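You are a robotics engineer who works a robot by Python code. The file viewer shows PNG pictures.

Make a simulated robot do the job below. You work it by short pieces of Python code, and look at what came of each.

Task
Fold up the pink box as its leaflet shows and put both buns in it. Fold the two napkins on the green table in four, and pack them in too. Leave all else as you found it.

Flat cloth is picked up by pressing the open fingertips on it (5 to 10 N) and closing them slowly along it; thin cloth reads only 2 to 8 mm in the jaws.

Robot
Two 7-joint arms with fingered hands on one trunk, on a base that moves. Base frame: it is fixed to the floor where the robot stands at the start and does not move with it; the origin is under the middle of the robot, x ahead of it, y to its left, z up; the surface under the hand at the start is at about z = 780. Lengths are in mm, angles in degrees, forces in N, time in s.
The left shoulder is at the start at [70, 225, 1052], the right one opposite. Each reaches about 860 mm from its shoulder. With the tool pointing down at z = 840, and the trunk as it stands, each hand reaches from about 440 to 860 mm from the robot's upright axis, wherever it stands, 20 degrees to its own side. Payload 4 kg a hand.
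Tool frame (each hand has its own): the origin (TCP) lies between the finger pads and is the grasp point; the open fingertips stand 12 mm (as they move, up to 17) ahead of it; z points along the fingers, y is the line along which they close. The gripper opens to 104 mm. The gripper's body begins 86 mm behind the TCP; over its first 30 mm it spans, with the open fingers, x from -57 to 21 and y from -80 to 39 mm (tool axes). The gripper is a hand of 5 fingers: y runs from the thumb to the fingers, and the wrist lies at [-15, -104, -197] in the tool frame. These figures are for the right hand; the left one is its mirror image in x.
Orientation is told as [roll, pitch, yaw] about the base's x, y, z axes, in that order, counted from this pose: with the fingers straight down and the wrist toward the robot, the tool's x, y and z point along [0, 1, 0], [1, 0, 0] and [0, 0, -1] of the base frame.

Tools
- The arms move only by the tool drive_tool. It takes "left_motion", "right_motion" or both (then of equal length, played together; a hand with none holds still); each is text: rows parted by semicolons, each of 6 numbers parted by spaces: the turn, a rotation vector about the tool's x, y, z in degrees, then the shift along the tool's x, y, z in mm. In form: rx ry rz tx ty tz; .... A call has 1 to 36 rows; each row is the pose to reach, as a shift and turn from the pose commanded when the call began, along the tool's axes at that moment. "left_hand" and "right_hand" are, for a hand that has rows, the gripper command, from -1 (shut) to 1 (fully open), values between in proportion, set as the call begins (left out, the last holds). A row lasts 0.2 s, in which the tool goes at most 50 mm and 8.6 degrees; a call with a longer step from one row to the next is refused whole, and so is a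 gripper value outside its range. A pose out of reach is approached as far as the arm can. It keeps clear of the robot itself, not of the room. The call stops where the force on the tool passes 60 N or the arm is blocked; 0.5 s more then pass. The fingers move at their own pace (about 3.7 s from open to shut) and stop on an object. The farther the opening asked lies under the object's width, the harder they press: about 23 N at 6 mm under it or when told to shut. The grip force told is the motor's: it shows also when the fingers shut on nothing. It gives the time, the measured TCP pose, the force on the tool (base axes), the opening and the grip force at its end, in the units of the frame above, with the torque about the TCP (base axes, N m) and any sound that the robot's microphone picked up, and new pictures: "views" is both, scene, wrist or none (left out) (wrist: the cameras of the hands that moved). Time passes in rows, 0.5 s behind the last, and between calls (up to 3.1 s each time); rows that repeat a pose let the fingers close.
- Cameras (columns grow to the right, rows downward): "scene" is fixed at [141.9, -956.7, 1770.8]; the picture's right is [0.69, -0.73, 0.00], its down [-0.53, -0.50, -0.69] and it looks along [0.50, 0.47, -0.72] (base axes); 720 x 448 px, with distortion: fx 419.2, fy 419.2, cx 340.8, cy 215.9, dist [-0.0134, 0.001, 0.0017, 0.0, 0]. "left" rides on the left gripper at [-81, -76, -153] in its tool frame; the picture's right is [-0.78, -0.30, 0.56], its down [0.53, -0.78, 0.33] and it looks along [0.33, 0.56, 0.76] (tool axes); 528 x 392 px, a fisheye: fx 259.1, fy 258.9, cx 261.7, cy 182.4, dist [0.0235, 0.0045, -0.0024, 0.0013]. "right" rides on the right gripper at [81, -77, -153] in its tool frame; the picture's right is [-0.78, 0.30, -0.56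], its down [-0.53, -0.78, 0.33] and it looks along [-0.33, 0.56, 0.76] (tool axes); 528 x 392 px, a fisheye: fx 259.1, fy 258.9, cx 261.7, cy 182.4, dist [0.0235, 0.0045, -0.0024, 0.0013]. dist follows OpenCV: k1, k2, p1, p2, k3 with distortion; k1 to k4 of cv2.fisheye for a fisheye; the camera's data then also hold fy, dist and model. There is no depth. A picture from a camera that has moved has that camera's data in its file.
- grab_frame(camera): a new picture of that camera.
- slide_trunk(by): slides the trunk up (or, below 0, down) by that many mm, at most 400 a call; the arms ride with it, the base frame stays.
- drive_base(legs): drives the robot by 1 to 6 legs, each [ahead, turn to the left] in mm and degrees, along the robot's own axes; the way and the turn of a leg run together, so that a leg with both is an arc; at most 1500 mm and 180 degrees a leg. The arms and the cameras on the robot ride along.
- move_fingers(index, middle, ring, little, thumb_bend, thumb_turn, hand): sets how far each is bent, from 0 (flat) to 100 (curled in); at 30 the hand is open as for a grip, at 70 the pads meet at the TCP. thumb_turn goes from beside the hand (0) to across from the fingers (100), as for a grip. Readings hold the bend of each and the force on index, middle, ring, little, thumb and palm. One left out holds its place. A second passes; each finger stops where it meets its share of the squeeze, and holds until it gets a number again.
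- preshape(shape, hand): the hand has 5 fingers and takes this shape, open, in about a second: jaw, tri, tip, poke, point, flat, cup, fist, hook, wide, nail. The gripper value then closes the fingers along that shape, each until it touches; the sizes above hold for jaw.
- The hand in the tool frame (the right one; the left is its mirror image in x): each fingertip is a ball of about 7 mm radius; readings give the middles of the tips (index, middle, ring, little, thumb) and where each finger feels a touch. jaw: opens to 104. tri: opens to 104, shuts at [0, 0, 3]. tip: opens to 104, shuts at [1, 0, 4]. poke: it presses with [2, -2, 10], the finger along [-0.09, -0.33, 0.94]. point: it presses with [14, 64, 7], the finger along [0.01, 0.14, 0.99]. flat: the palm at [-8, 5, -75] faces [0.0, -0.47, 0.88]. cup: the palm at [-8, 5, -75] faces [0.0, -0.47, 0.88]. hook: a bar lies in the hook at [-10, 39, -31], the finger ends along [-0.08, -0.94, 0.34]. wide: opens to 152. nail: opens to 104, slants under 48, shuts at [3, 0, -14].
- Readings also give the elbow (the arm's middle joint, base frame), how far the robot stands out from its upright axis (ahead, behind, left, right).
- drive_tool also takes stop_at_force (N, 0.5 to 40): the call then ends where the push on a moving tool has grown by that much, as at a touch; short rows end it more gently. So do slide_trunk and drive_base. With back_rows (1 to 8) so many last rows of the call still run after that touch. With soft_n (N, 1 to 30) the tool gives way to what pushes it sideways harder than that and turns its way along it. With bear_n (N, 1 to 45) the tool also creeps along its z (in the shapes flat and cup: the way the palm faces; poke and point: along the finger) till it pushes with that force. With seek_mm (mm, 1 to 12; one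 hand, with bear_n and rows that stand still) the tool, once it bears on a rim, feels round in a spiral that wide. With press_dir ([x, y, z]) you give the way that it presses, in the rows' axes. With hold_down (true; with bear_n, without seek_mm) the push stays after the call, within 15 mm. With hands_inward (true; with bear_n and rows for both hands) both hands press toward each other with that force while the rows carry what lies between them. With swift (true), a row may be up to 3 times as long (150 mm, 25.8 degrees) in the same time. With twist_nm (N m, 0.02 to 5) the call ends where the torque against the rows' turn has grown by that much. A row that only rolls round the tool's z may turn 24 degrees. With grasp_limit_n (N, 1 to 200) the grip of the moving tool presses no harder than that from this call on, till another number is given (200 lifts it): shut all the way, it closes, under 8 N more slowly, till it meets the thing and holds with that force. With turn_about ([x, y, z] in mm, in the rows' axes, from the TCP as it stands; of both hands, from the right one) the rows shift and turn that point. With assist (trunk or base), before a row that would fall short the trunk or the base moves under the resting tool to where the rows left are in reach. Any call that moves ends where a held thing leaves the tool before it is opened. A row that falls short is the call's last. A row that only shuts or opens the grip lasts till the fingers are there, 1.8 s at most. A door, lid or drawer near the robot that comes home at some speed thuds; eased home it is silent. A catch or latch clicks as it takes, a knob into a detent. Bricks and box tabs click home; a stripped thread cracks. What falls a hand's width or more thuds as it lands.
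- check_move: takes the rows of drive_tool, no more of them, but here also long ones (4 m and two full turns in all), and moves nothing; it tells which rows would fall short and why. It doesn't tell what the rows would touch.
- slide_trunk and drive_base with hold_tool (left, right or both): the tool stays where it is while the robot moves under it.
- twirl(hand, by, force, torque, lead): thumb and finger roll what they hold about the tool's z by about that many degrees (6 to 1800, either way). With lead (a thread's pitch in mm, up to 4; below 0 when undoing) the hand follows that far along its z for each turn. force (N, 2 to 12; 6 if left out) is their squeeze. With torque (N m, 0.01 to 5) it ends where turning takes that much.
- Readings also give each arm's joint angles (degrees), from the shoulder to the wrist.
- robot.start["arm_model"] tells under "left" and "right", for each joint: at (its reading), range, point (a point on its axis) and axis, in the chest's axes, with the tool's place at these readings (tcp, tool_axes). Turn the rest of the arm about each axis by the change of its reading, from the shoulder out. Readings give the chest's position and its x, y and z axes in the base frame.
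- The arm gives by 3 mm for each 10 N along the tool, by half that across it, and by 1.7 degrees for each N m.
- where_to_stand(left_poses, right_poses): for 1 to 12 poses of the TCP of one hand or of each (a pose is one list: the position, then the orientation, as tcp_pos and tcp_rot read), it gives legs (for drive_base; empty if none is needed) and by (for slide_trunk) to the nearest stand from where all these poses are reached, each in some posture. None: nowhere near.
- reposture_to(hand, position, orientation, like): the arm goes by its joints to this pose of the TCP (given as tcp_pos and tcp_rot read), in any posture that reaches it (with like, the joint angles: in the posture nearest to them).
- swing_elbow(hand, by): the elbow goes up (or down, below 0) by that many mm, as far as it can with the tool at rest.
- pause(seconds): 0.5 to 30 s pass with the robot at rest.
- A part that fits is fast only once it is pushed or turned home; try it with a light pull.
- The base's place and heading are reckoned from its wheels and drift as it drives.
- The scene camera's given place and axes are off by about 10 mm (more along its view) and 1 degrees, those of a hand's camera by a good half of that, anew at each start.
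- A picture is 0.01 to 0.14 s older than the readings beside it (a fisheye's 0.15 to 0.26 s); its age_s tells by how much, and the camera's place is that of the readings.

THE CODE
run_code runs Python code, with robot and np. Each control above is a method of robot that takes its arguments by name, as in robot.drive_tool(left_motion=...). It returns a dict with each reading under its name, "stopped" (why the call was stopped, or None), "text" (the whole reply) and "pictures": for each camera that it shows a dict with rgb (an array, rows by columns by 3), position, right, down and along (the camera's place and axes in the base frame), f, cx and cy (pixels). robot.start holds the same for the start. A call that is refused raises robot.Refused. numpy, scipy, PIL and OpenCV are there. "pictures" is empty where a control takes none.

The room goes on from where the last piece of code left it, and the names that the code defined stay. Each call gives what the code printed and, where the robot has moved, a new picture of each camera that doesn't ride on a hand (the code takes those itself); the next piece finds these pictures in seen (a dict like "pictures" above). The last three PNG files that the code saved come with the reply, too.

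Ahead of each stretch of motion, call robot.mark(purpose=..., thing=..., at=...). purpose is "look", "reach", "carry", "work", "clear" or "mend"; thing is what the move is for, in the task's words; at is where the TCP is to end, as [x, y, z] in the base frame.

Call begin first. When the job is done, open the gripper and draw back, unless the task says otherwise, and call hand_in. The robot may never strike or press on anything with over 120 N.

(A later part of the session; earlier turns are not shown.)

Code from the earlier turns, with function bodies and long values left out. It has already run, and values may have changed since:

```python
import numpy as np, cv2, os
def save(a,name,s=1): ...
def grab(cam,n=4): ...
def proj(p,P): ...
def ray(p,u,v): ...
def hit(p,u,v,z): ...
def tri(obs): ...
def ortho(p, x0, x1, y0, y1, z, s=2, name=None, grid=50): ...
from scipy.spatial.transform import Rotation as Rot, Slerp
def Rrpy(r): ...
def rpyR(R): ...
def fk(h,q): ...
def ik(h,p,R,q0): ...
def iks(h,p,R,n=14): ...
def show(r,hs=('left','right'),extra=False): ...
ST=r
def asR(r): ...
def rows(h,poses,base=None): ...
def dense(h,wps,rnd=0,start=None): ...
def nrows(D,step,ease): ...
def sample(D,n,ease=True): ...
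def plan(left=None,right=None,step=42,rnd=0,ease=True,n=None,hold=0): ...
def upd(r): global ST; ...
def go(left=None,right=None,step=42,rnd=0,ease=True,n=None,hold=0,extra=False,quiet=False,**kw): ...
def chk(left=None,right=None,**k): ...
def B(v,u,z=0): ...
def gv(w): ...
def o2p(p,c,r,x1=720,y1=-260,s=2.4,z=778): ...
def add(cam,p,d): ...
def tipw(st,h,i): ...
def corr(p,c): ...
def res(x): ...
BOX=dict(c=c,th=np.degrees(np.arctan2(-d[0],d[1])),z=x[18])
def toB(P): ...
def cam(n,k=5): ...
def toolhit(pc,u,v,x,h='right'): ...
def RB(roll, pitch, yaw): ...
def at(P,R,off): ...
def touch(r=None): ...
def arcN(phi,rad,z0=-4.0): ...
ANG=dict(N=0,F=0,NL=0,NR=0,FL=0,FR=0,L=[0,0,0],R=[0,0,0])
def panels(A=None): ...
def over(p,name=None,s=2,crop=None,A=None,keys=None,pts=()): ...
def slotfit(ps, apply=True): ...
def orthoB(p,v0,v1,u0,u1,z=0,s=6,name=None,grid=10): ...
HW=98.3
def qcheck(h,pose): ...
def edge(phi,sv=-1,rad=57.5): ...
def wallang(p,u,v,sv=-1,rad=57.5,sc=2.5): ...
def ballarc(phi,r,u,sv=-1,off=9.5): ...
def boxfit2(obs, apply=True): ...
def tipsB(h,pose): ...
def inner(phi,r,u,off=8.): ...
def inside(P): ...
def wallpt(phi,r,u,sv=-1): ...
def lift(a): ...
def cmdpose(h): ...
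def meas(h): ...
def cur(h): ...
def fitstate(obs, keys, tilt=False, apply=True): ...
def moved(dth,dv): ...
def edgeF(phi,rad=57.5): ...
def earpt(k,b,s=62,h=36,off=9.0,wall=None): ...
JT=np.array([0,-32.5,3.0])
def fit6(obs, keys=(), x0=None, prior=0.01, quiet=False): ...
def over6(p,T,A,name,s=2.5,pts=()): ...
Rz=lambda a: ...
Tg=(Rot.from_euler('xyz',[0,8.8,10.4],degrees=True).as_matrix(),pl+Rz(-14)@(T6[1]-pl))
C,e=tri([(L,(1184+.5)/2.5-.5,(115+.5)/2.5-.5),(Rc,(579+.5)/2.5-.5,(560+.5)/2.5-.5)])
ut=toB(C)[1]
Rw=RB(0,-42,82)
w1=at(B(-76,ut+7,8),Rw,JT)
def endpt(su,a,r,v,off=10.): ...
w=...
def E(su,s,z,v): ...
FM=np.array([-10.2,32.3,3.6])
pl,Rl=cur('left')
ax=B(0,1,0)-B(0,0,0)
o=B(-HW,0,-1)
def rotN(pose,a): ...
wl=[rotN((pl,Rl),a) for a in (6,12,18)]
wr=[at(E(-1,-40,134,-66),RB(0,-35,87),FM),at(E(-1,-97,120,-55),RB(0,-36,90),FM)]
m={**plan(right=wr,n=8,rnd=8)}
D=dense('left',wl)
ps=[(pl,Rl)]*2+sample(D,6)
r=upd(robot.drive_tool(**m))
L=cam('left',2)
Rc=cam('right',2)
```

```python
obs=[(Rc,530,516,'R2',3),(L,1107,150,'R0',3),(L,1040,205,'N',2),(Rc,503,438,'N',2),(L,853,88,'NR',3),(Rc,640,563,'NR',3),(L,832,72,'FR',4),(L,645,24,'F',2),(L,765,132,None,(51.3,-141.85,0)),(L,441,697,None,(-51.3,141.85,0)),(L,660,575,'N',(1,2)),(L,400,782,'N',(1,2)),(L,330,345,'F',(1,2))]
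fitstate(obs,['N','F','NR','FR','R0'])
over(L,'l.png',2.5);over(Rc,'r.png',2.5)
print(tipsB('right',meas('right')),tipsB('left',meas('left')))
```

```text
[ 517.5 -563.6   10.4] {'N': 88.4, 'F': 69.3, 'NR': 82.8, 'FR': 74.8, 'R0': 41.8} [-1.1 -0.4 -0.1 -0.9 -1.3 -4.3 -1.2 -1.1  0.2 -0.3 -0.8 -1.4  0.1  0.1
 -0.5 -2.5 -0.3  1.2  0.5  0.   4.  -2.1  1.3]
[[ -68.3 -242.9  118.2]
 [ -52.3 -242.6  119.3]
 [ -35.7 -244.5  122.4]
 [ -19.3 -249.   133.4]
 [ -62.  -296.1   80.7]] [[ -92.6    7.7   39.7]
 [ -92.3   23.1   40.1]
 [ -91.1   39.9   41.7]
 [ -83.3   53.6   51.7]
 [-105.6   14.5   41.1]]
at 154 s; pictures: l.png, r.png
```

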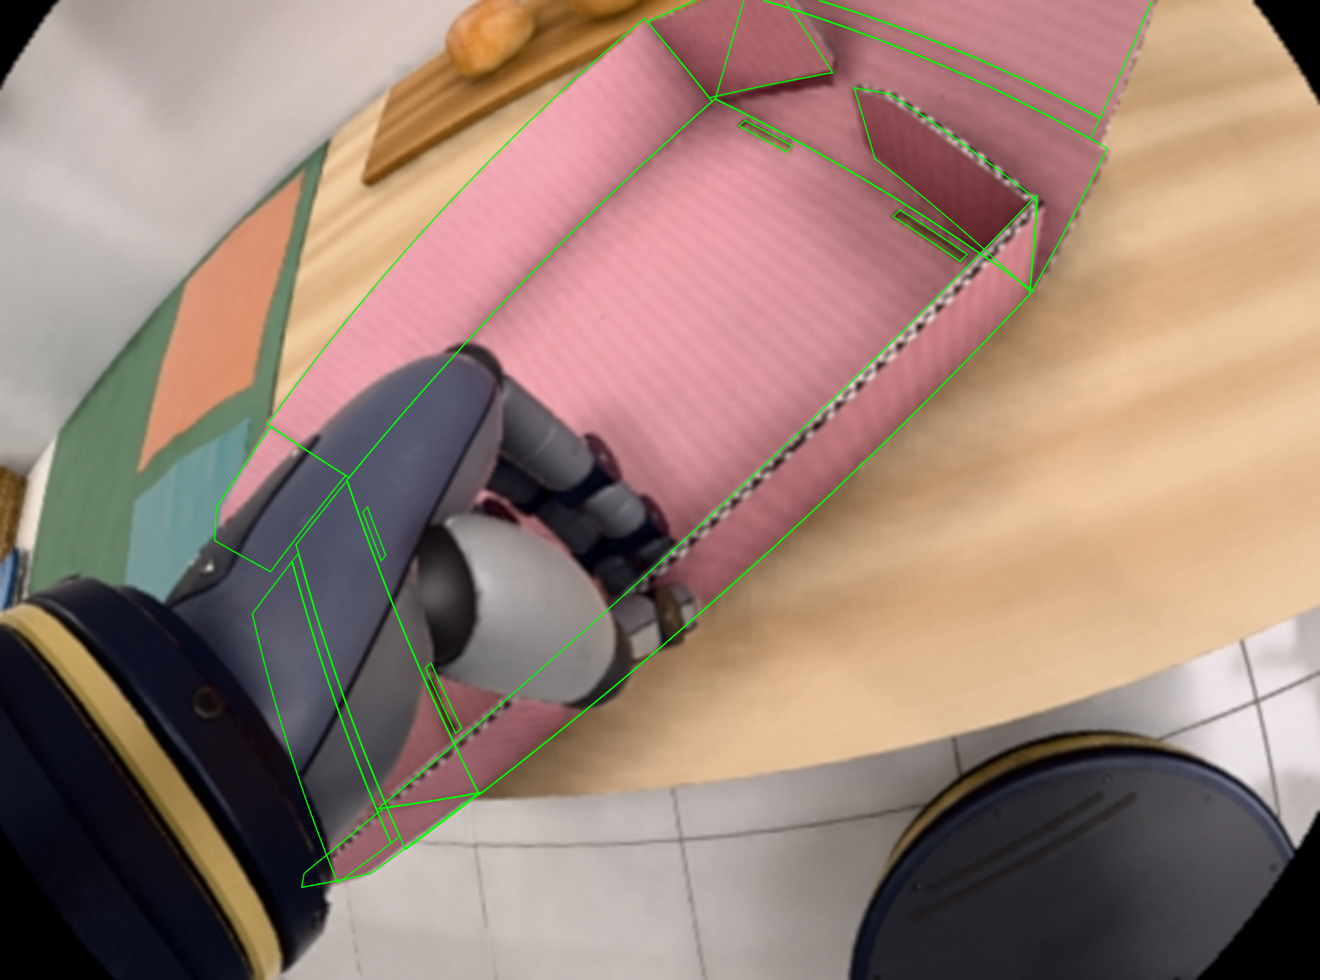

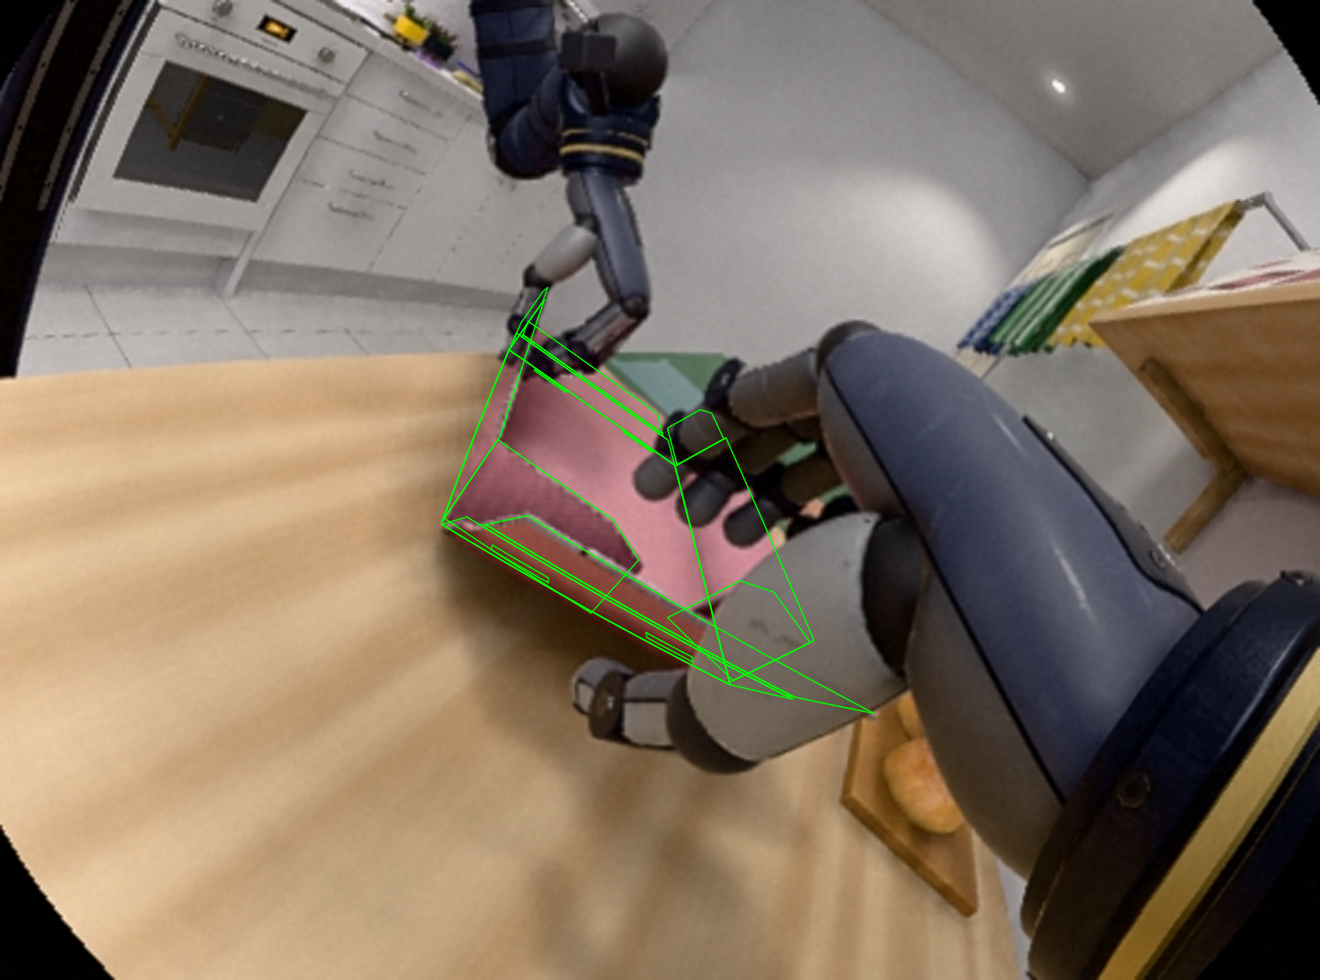

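```python
robot.mark(purpose='work',thing='pink box: hold it down',at=ST['left_tcp_pos'])
Rl=meas('left')[1]
r=upd(robot.drive_tool(left_motion='0 0 0 0 0 0;0 0 0 0 0 0',bear_n=20,hold_down=True,press_dir=[float(x) for x in Rl.T@np.array([0,0,-1.])])); show(r,['left'])
if not r['stopped']:
    path=[(-109,97,-42),(-106,72,-44),(-93,72,-44),(-68,90,-42),(-39,101,-40),(-10,105,-36),(8.7,104.3,-34),(26.2,96.7,-30)]
    w=[at(E(-1,s,z,-55),RB(0,p,90),FM) for s,z,p in path]
    chk(right=w,step=20,rnd=3)
    robot.mark(purpose='work',thing='pink box: roll the right inner wall over',at=[float(x) for x in w[-1][0]])
    r=go(right=w,step=20,rnd=3,extra=True); show(r,['left']); touch()
L=cam('left',2);Rc=cam('right',2)
ANG['R']=[92,40,0];ANG['NR']=92;ANG['FR']=92
over(L,'l.png',2.5);over(Rc,'r.png',2.5)
```

```text
t 154.6 stopped: None
  left [420.8, -568.4, 824.6] [-5.1, 4.6, -4.1] F [-2.0, -1.9, 17.8] w 0.3 gf 23.0 ff [12.4, 7.9, 2.0, 0.0, 22.3, 0.0]
  > left joints allow a turn about the tool's z of: [230.0, -30.0]
every row is in reach
right fingertips at the last pose, as now bent (base frame): [[470.0, -696.0, 879.0], [486.0, -693.0, 879.0], [502.0, -691.0, 883.0], [518.0, -692.0, 894.0], [486.0, -751.0, 847.0]]
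t 157.7 stopped: None
  right [481.1, -725.0, 867.8] [0.2, -30.4, 100.4] F [1.9, -5.7, -0.7] w 49.3 gf 0.0 ff [3.4, 1.0, 0.0, 0.0, 0.0, 0.1]
    tips [[5.1, 30.3, 3.5], [-10.9, 33.3, 4.0], [-26.8, 32.6, 0.0], [-43.2, 35.3, -11.5], [-0.3, -33.6, 3.6]] bend [53.0, 50.0, 51.0, 51.0, 51.0, 100.0] q [45.1, 38.8, -46.5, 73.7, 121.9, -80.1, -85.2] elb [238.0, -1006.0, 994.0]
  > right joints allow a turn about the tool's z of: [230.0, -100.0]
t 157.7 stopped: None
  left [421.1, -568.4, 824.3] [-5.0, 4.6, -4.2] F [-2.7, -1.0, 19.6] w 0.3 gf 22.5 ff [13.2, 7.6, 1.9, 0.0, 22.7, 0.0]
  > right joints allow a turn about the tool's z of: [230.0, -100.0]
['left_touch: [[-3.0, 0.4, 3.3], [7.0, -2.0, 5.6], [26.1, -8.1, 0.7], -, [-0.2, -4.9, 1.7]]', 'right_touch: [[9.8, 31.1, 12.3], [-6.8, 32.5, 12.2], -, -, -]']
at 158 s; pictures: scene, l.png, r.png
```

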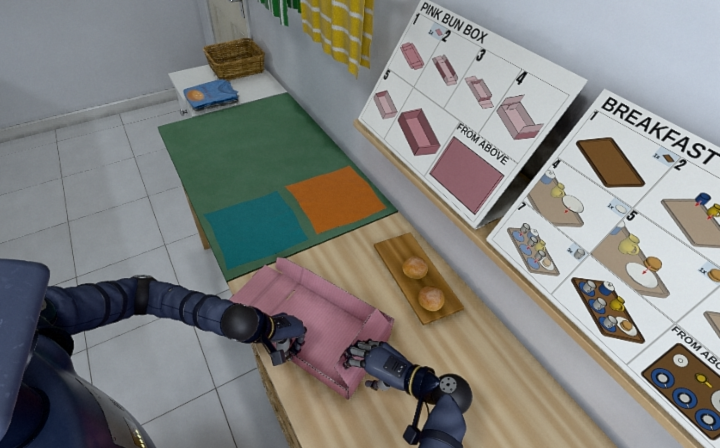

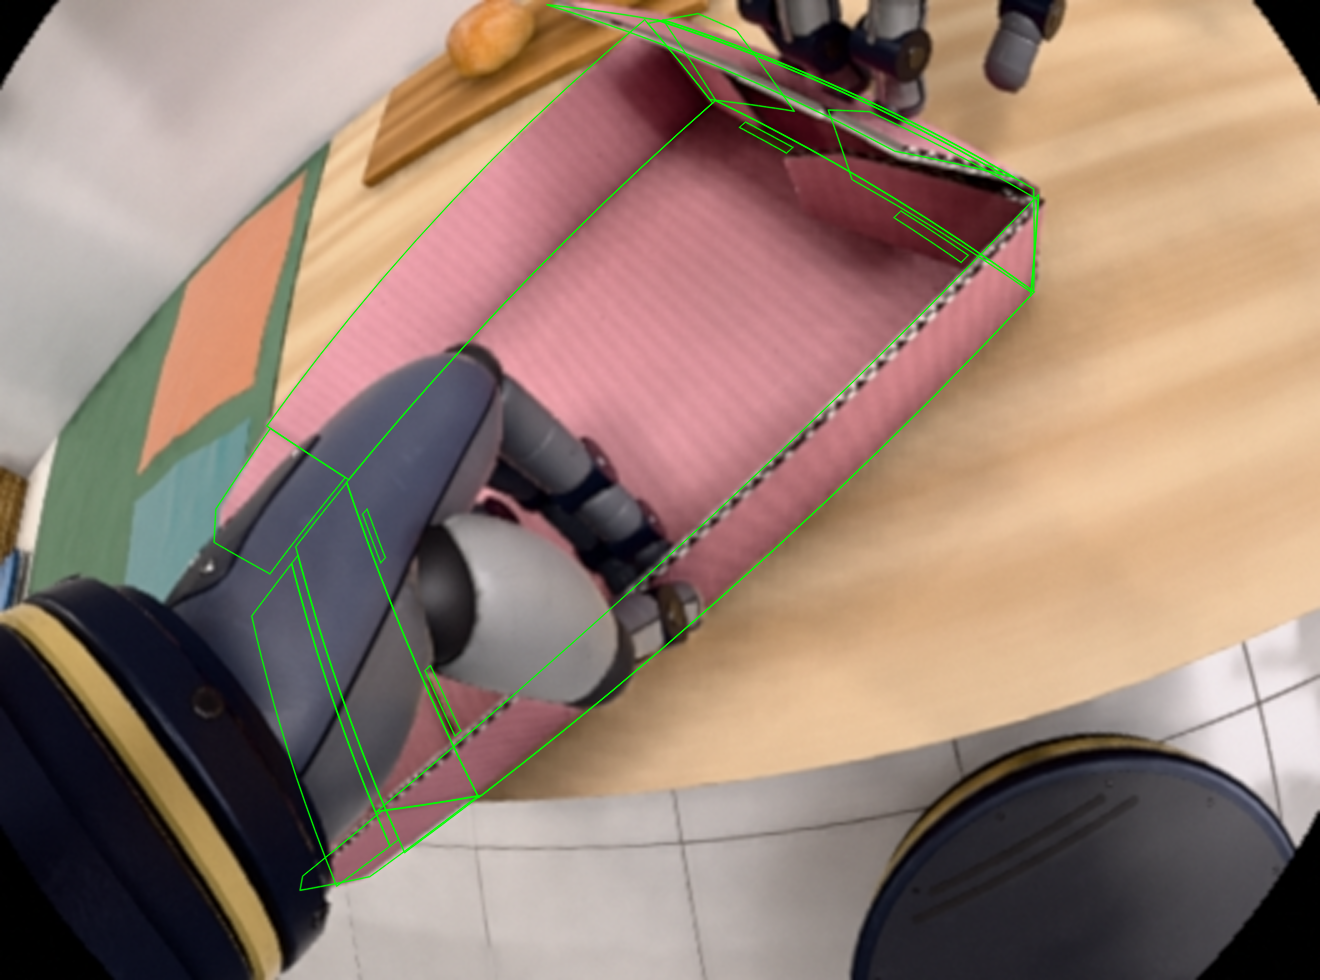

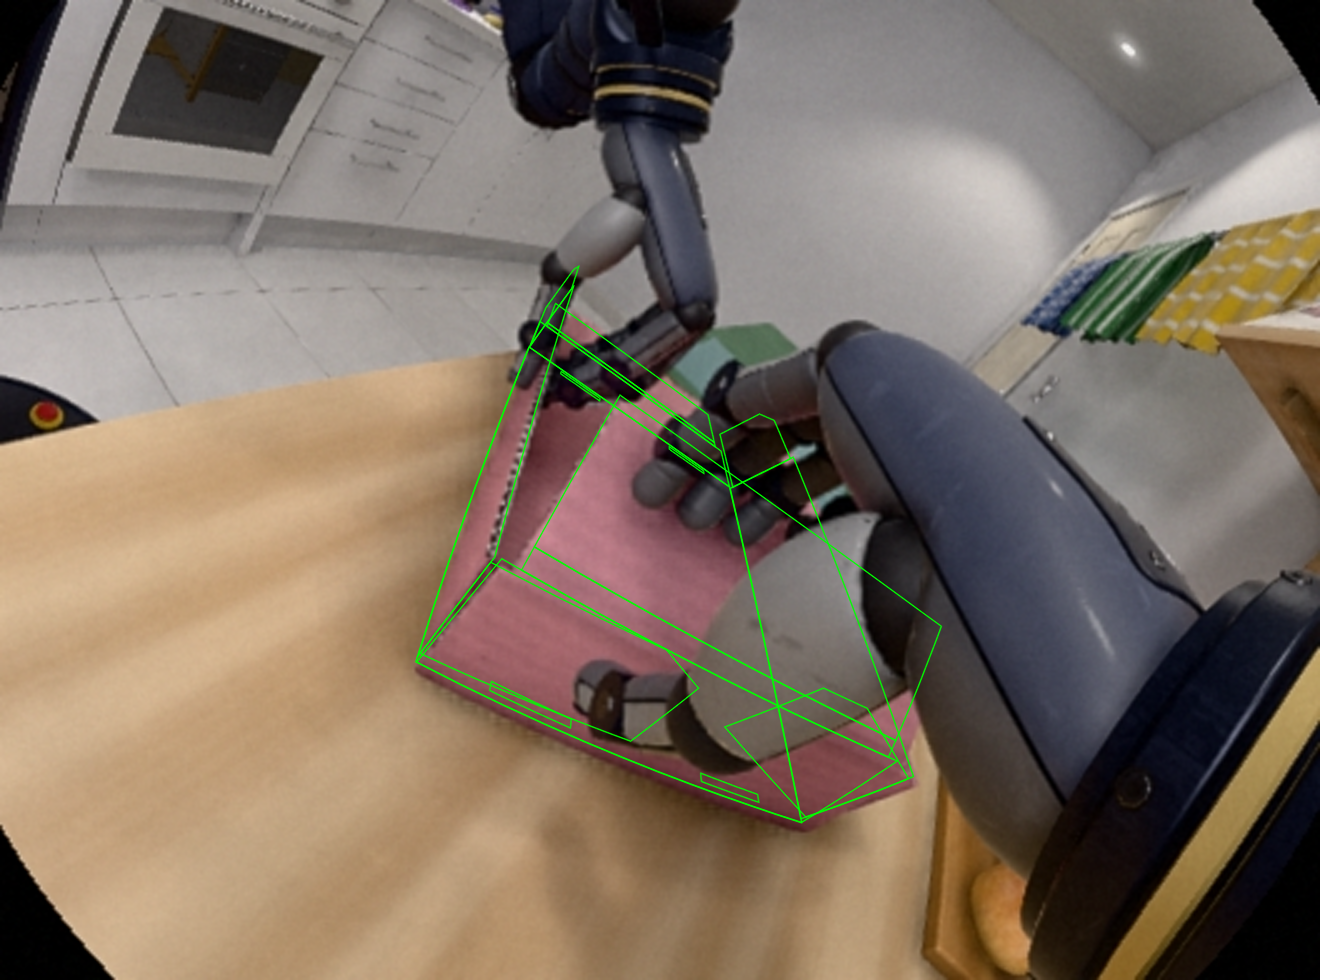

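```python
save(np.clip(L['rgb'][:130,210:430].astype(float)*1.3,0,255),'lz.png',6)
save(seen['scene']['rgb'][280:420,300:440],'sz.png',7)
obs=[(L,785,158,'NR',3),(L,898,153,'R2',3),(Rc,620,400,'R2',3),(Rc,497,565,'R0',3),(L,1040,205,'N',2),(L,441,697,None,(-51.3,141.85,0)),(L,660,575,'N',(1,2)),(L,400,782,'N',(1,2)),(Rc,910,785,'F',2),(Rc,803,825,'F',3),(Rc,416,664,'N',3)]
fitstate(obs,['N','F','NR','R0','R1'],apply=False)
print(tipsB('right',meas('right')))
```

```text
[ 519.  -563.8    9.8] {'N': 85.6, 'F': 63.3, 'NR': 111.0, 'R0': 88.5, 'R1': 45.8} [ 0.3  0.2  0.  -0.3 -1.2  0.2  0.8 -0.3  1.9 -1.6 -0.8 -1.2  1.8 -2.5
  2.4 -0.3 -0.9 -1.6  0.4 -3.7]
[[ -70.1 -124.2   97.4]
 [ -54.1 -121.3   98.5]
 [ -38.2 -124.   101.5]
 [ -21.7 -127.4  112.7]
 [ -64.7 -179.3   65. ]]
at 158 s; pictures: lz.png, sz.png
```

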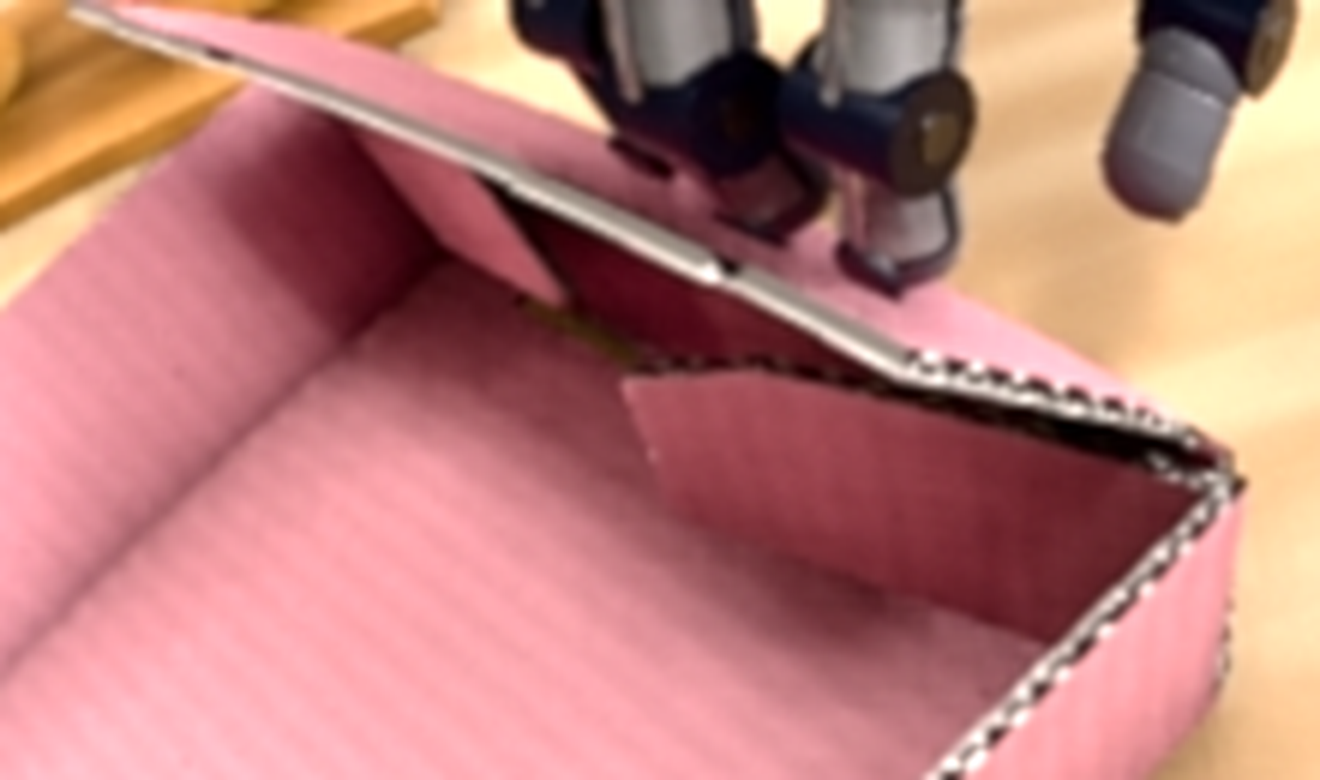

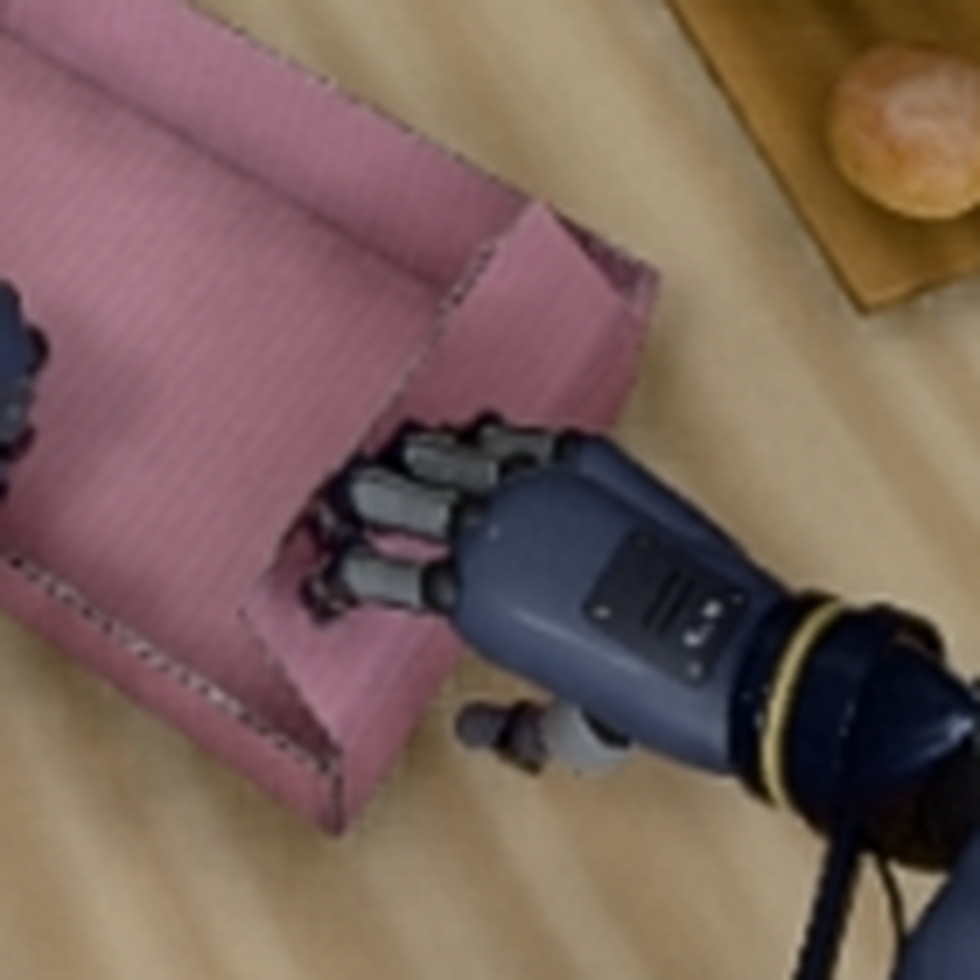

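```python
BOX['c']=np.array([518.2,-563.7]);BOX['th']=10.1
FM42=np.array([-10.5,28.3,3.8])
path=[(39,83.7,-25),(45,66,-18),(45.5,54,-12)]
w=[at(E(-1,s,z,-55),RB(0,p,90),FM42) for s,z,p in path]
r=go(right=w,step=18,rnd=2,extra=True,right_hand=gv(42)); show(r,['left']); touch()
print(tipsB('right',meas('right')))
L=cam('left',2);Rc=cam('right',2)
ANG['R']=[89,85,20];ANG['NR']=100;ANG['FR']=100;ANG['F']=85;ANG['N']=87
over(L,'l.png',2.5);over(Rc,'r.png',2.5)
save(np.clip(L['rgb'][:130,210:430].astype(float)*1.3,0,255),'lz.png',6)
```

```text
t 159.8 stopped: None
  right [475.3, -704.3, 848.3] [0.1, -11.2, 99.8] F [0.7, -3.1, 8.4] w 62.2 gf 0.1 ff [0.0, 0.0, 0.0, 0.0, 9.2, 0.0]
    tips [[6.2, 27.7, 4.3], [-11.1, 28.9, 3.2], [-26.6, 28.8, -0.4], [-42.4, 31.3, -12.3], [-1.0, -51.7, 2.5]] bend [54.0, 54.0, 54.0, 54.0, 38.0, 100.0] q [51.6, 38.9, -56.9, 83.5, 105.4, -73.4, -70.2] elb [255.0, -1005.0, 1014.0]
  > right joints allow a turn about the tool's z of: [210.0, -120.0]
t 159.8 stopped: None
  left [420.8, -568.1, 824.1] [-5.1, 4.2, -4.2] F [-0.9, -1.5, 23.7] w 0.3 gf 23.7 ff [14.6, 8.8, 2.6, 0.0, 23.6, 0.0]
  > right joints allow a turn about the tool's z of: [210.0, -120.0]
['left_touch: [[-2.9, -0.2, 4.3], [6.1, -2.2, 4.5], [26.1, -8.4, 0.2], -, [0.4, -3.7, 0.6]]', 'right_touch: [-, -, -, -, [-1.4, -50.0, 8.4]]']
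[[ -73.  -102.9   66.8]
 [ -55.6 -102.    68. ]
 [ -40.1 -102.9   71.5]
 [ -24.3 -102.8   83.7]
 [ -66.2 -181.1   53.1]]
at 163 s; pictures: scene, l.png, r.png, lz.png
```

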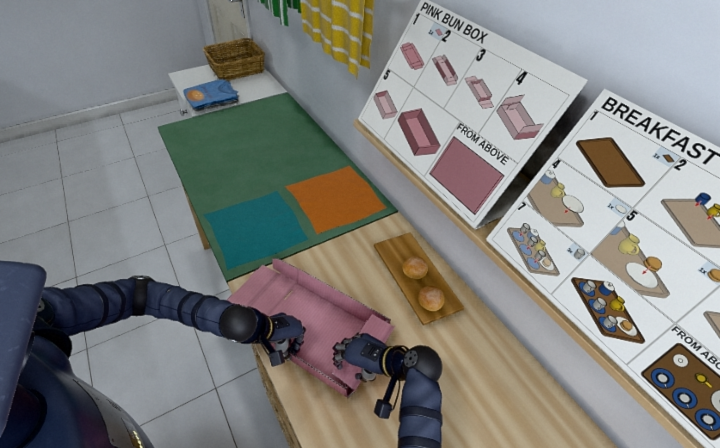

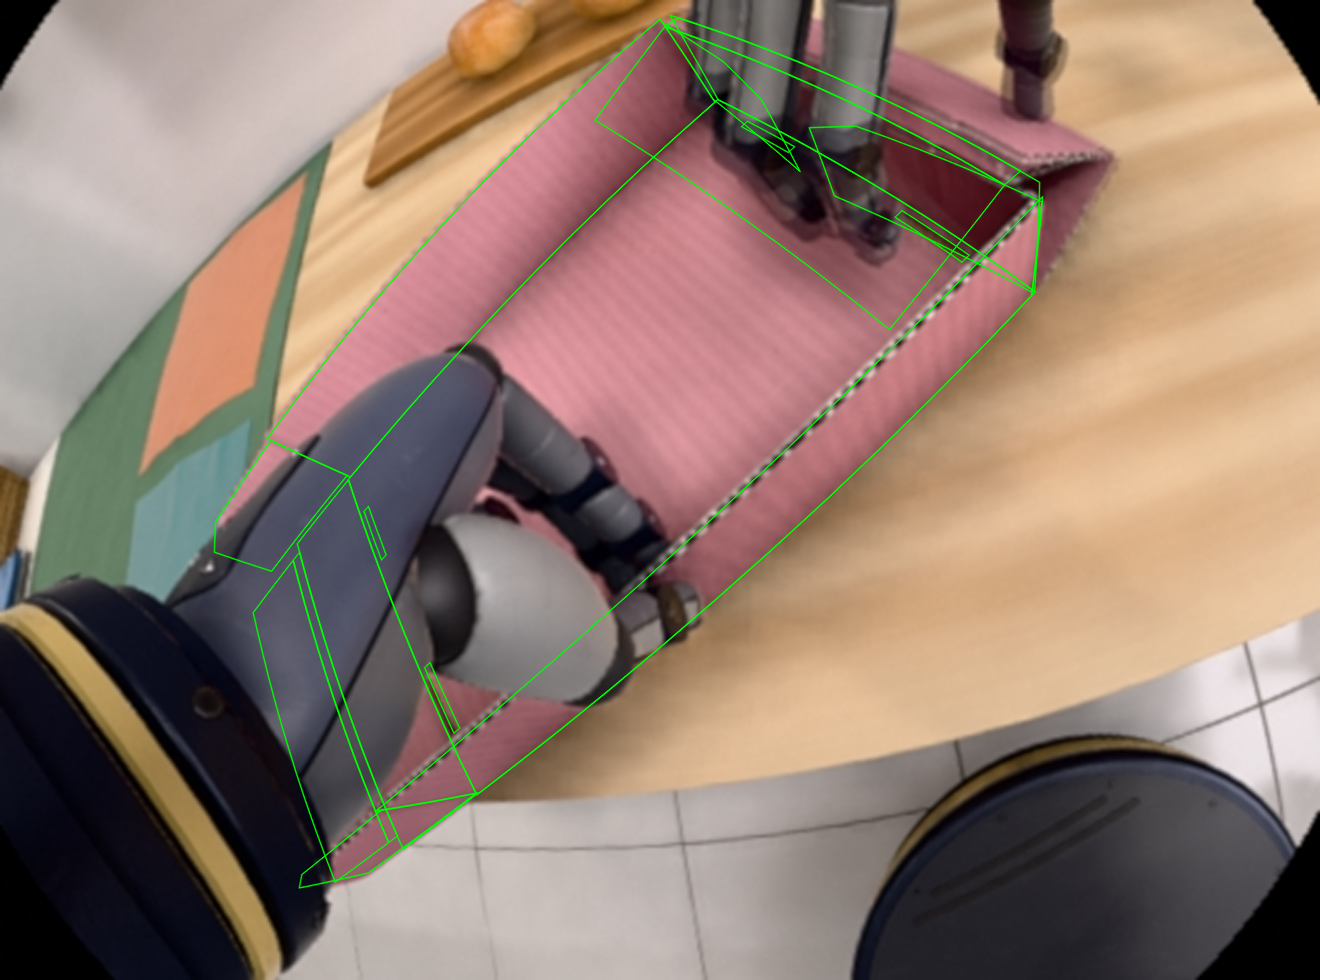

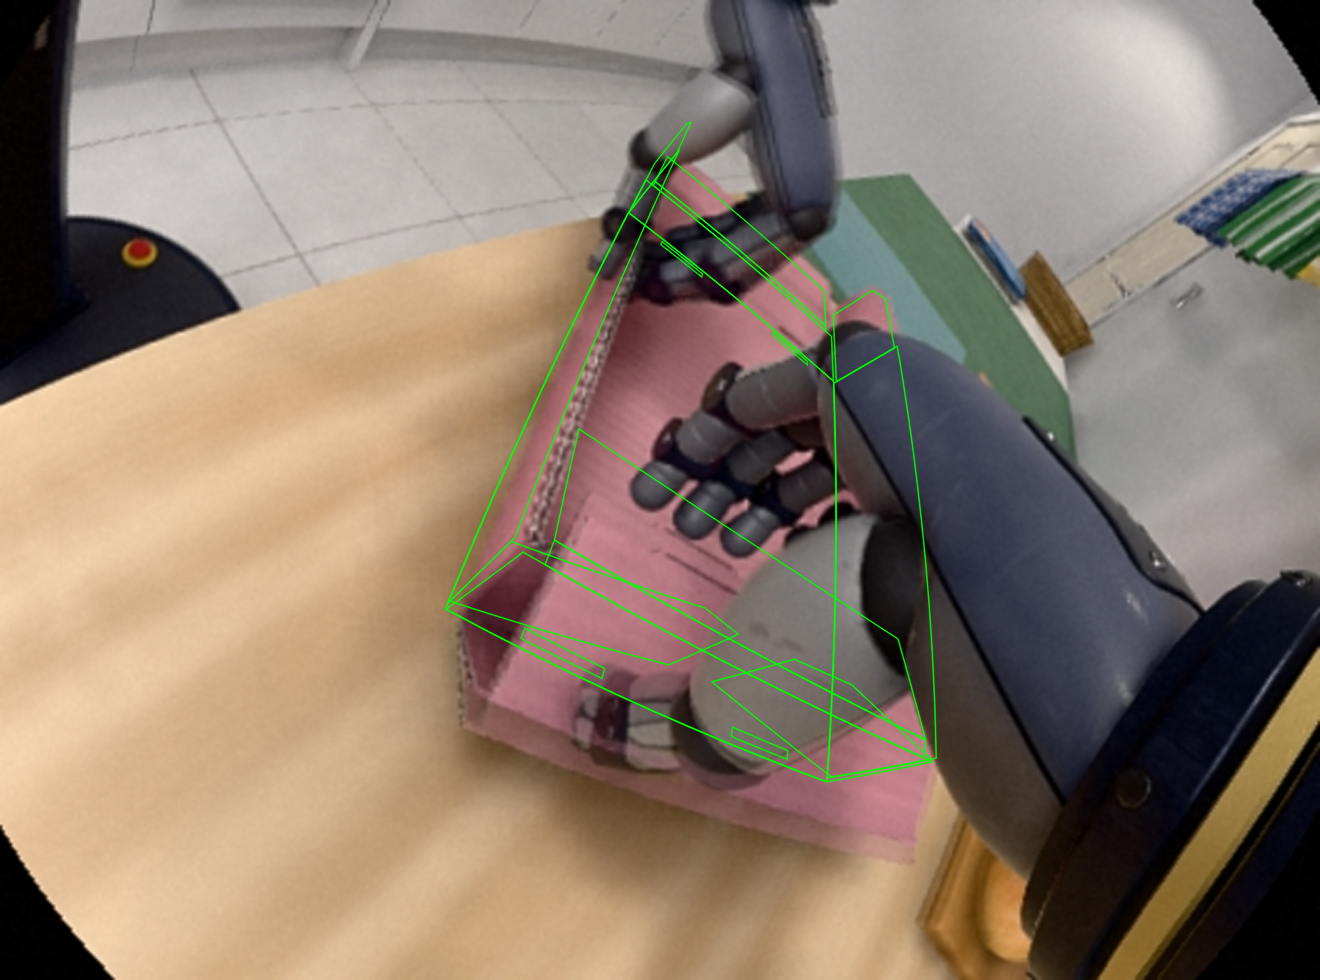

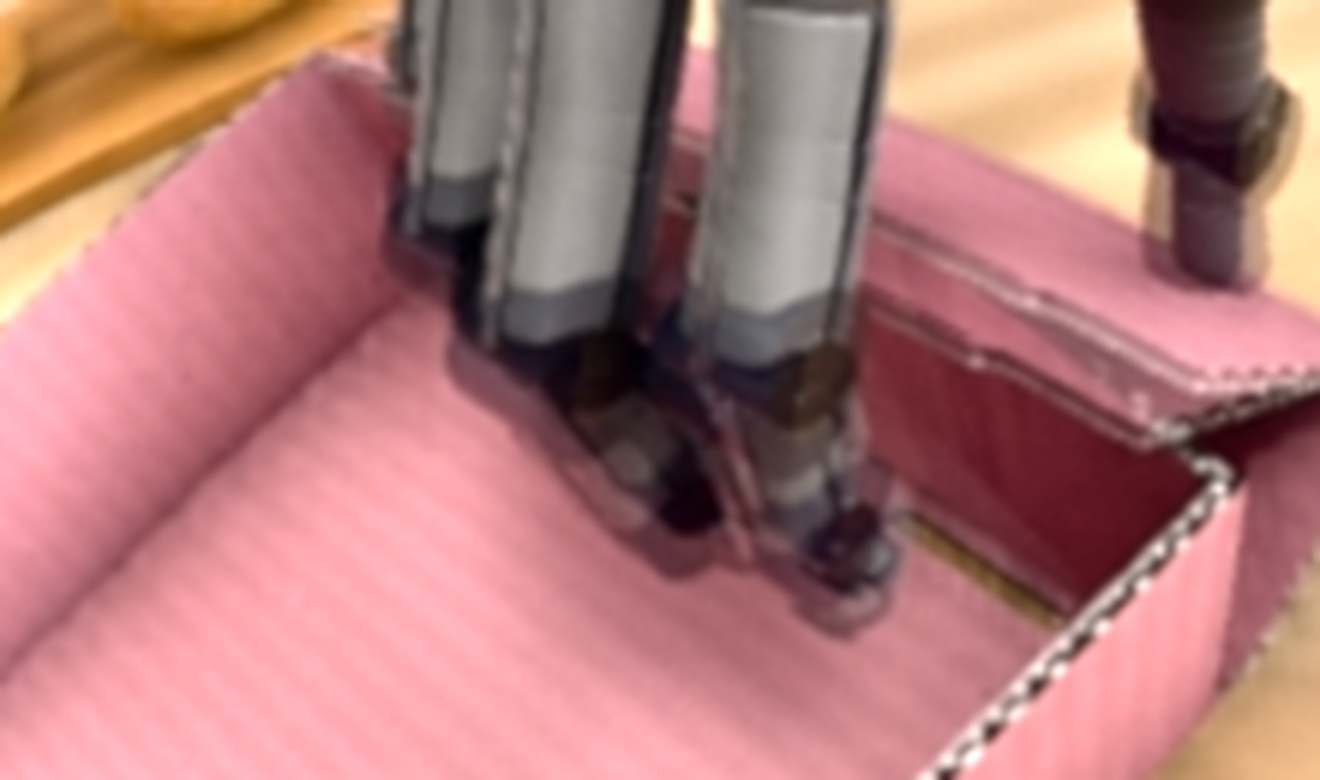

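```python
L=cam('left',2);Rc=cam('right',2);S=cam('scene',2)
save(L['rgb'],'l.png',2.5);save(Rc['rgb'],'r.png',2.5);save(S['rgb'][280:420,300:440],'sz.png',7)
print(toB(Rc['position']), cur('right')[0], ST['right_tcp_pos'])
x=robot.grab_frame(camera='right'); print([k for k in x.keys()]); print(x.get('text'))
```

```text
[-141.65741135 -236.10342816  195.2586499 ] [ 473.05918414 -691.88099847  840.47087006] [475.3, -704.3, 848.3]
['stopped', 'text', 'taken', 'pictures']
taken
at 163 s; pictures: scene, l.png, r.png, sz.png
```

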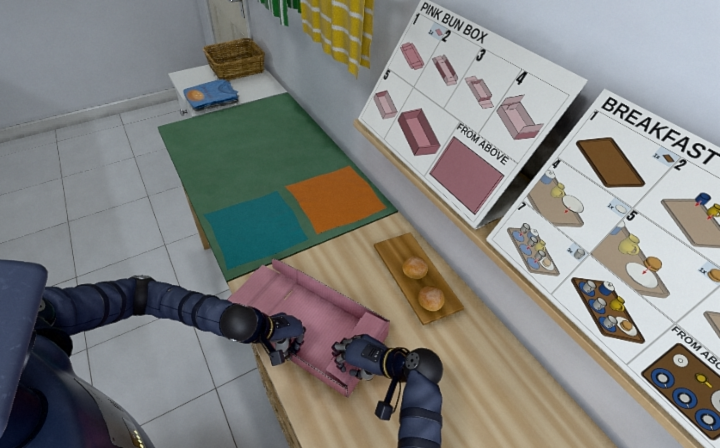

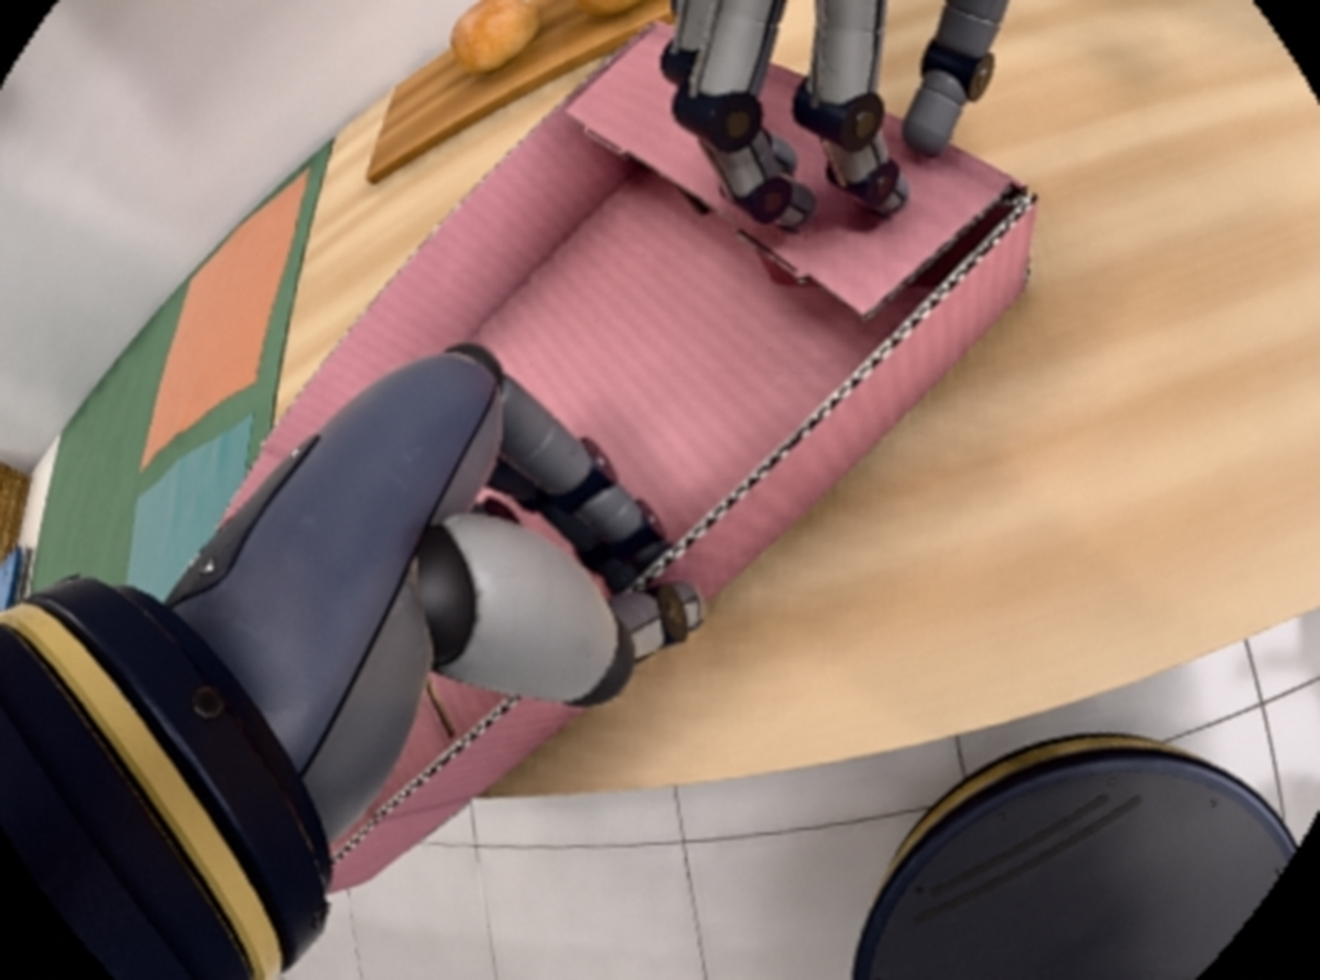

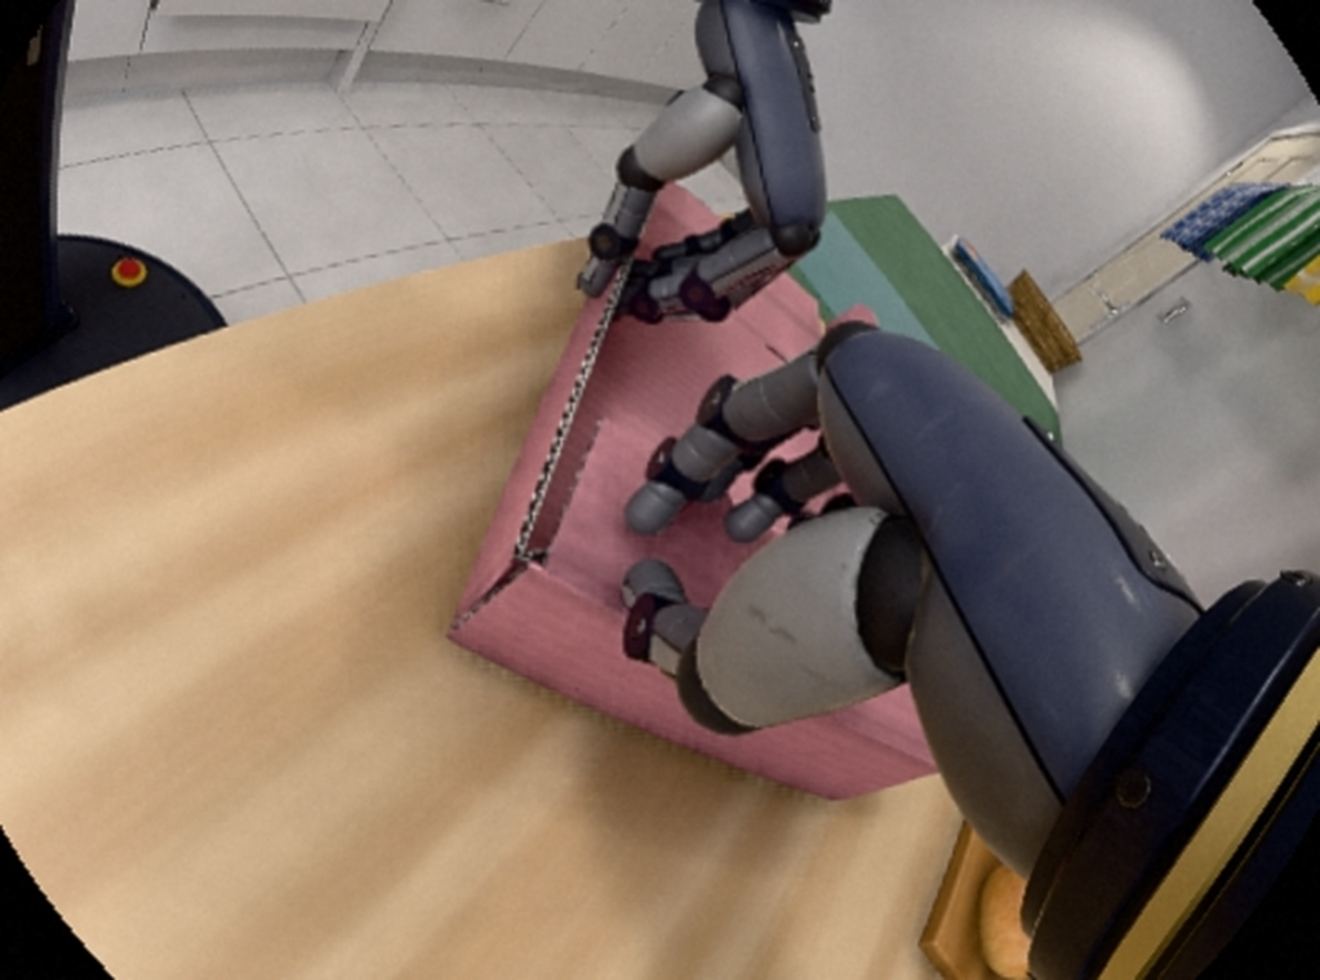

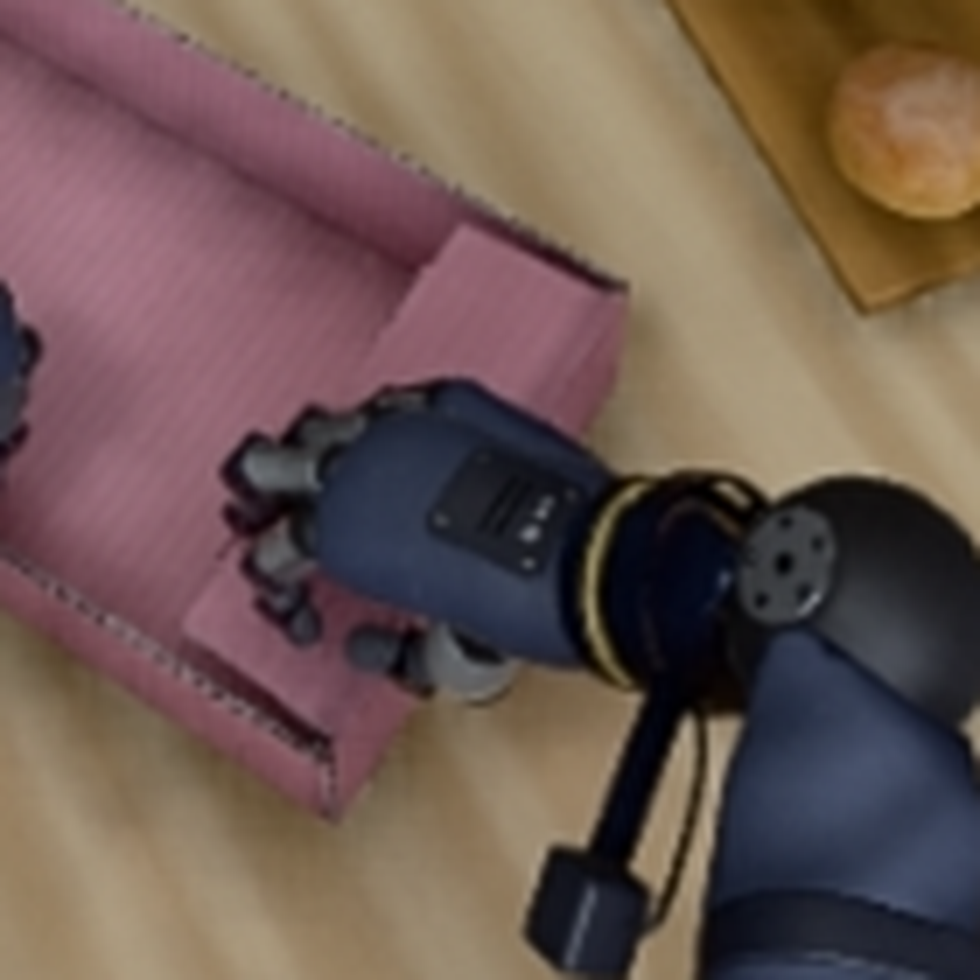

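```python
r=upd(robot.pause(seconds=0.5)); show(r,extra=True); touch()
print(tipsB('right',meas('right'))); print(tipsB('right',cur('right')))
obs=[(L,866,317,'R2',3),(Rc,602,421,'R2',3),(L,567,110,'R2',2),(Rc,523,562,'R0',3),(L,1032,203,'N',2),(L,441,700,None,(-51.3,141.85,0)),(L,660,568,'N',(1,2)),(L,400,790,'N',(1,2)),(Rc,835,797,'F',3),(Rc,450,632,'N',3),(L,660,22,'F',2),(L,400,275,'F',(1,2))]
ANG['R']=[89,85,5]
fitstate(obs,['N','F','R0','R1'])
over(L,'l.png',2.5);over(Rc,'r.png',2.5)
```

```text
t 163.9 stopped: None
  left [420.2, -565.8, 823.4] [-5.1, 4.4, -4.0] F [-1.1, 1.0, 18.6] w 0.0 gf 23.2 ff [16.3, 6.9, 1.7, 0.0, 22.3, 0.0]
    tips [[-2.0, 3.2, 2.9], [10.3, 1.2, 2.3], [27.7, -2.4, -1.0], [41.8, 1.7, -13.2], [-2.0, -9.4, 1.7]] bend [71.0, 72.0, 73.0, 72.0, 68.0, 100.0] q [38.0, 23.0, -62.1, 116.3, 18.5, -92.5, 65.6] elb [238.0, -248.0, 933.0]
  right [477.6, -699.4, 850.1] [-0.1, -12.9, 100.0] F [2.2, 1.1, 23.6] w 40.5 gf 0.0 ff [0.0, 0.1, 0.1, 0.0, 24.8, 0.1]
    tips [[7.1, 26.3, 4.1], [-11.1, 31.2, 3.4], [-26.6, 28.8, -0.4], [-43.1, 31.1, -12.2], [-0.1, -9.3, -1.5]] bend [55.0, 51.0, 54.0, 54.0, 60.0, 100.0] q [51.1, 38.5, -56.1, 82.8, 106.7, -73.3, -71.5] elb [256.0, -1003.0, 1012.0]
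['left_touch: [[-4.3, 0.6, 2.8], [6.8, -2.0, 5.8], [24.8, -7.5, -0.1], -, [0.1, -4.6, 1.2]]', 'right_touch: [-, -, -, -, [3.5, -10.2, 7.6]]']
[[ -70.8  -99.9   69.2]
 [ -52.6  -95.3   71.1]
 [ -37.1  -98.6   74.3]
 [ -20.6  -99.    86.3]
 [ -63.7 -135.9   66.8]]
[[ -73.  -108.2   52.2]
 [ -55.1 -102.3   54.2]
 [ -39.4 -104.5   57.1]
 [ -22.8 -104.3   69. ]
 [ -63.2 -143.3   47.9]]
[ 519.1 -559.5   10.9] {'N': 85.3, 'F': 92.2, 'R0': 91.5, 'R1': 85.7} [-0.5 -1.3 -1.4 -0.5  0.6  0.4  3.   0.1  2.  -4.2 -1.  -1.1  1.2 -1.2
 -1.  -2.5 -0.9 -3.  -0.3 -0.2 -0.4]
at 165 s; pictures: scene, l.png, r.png
```

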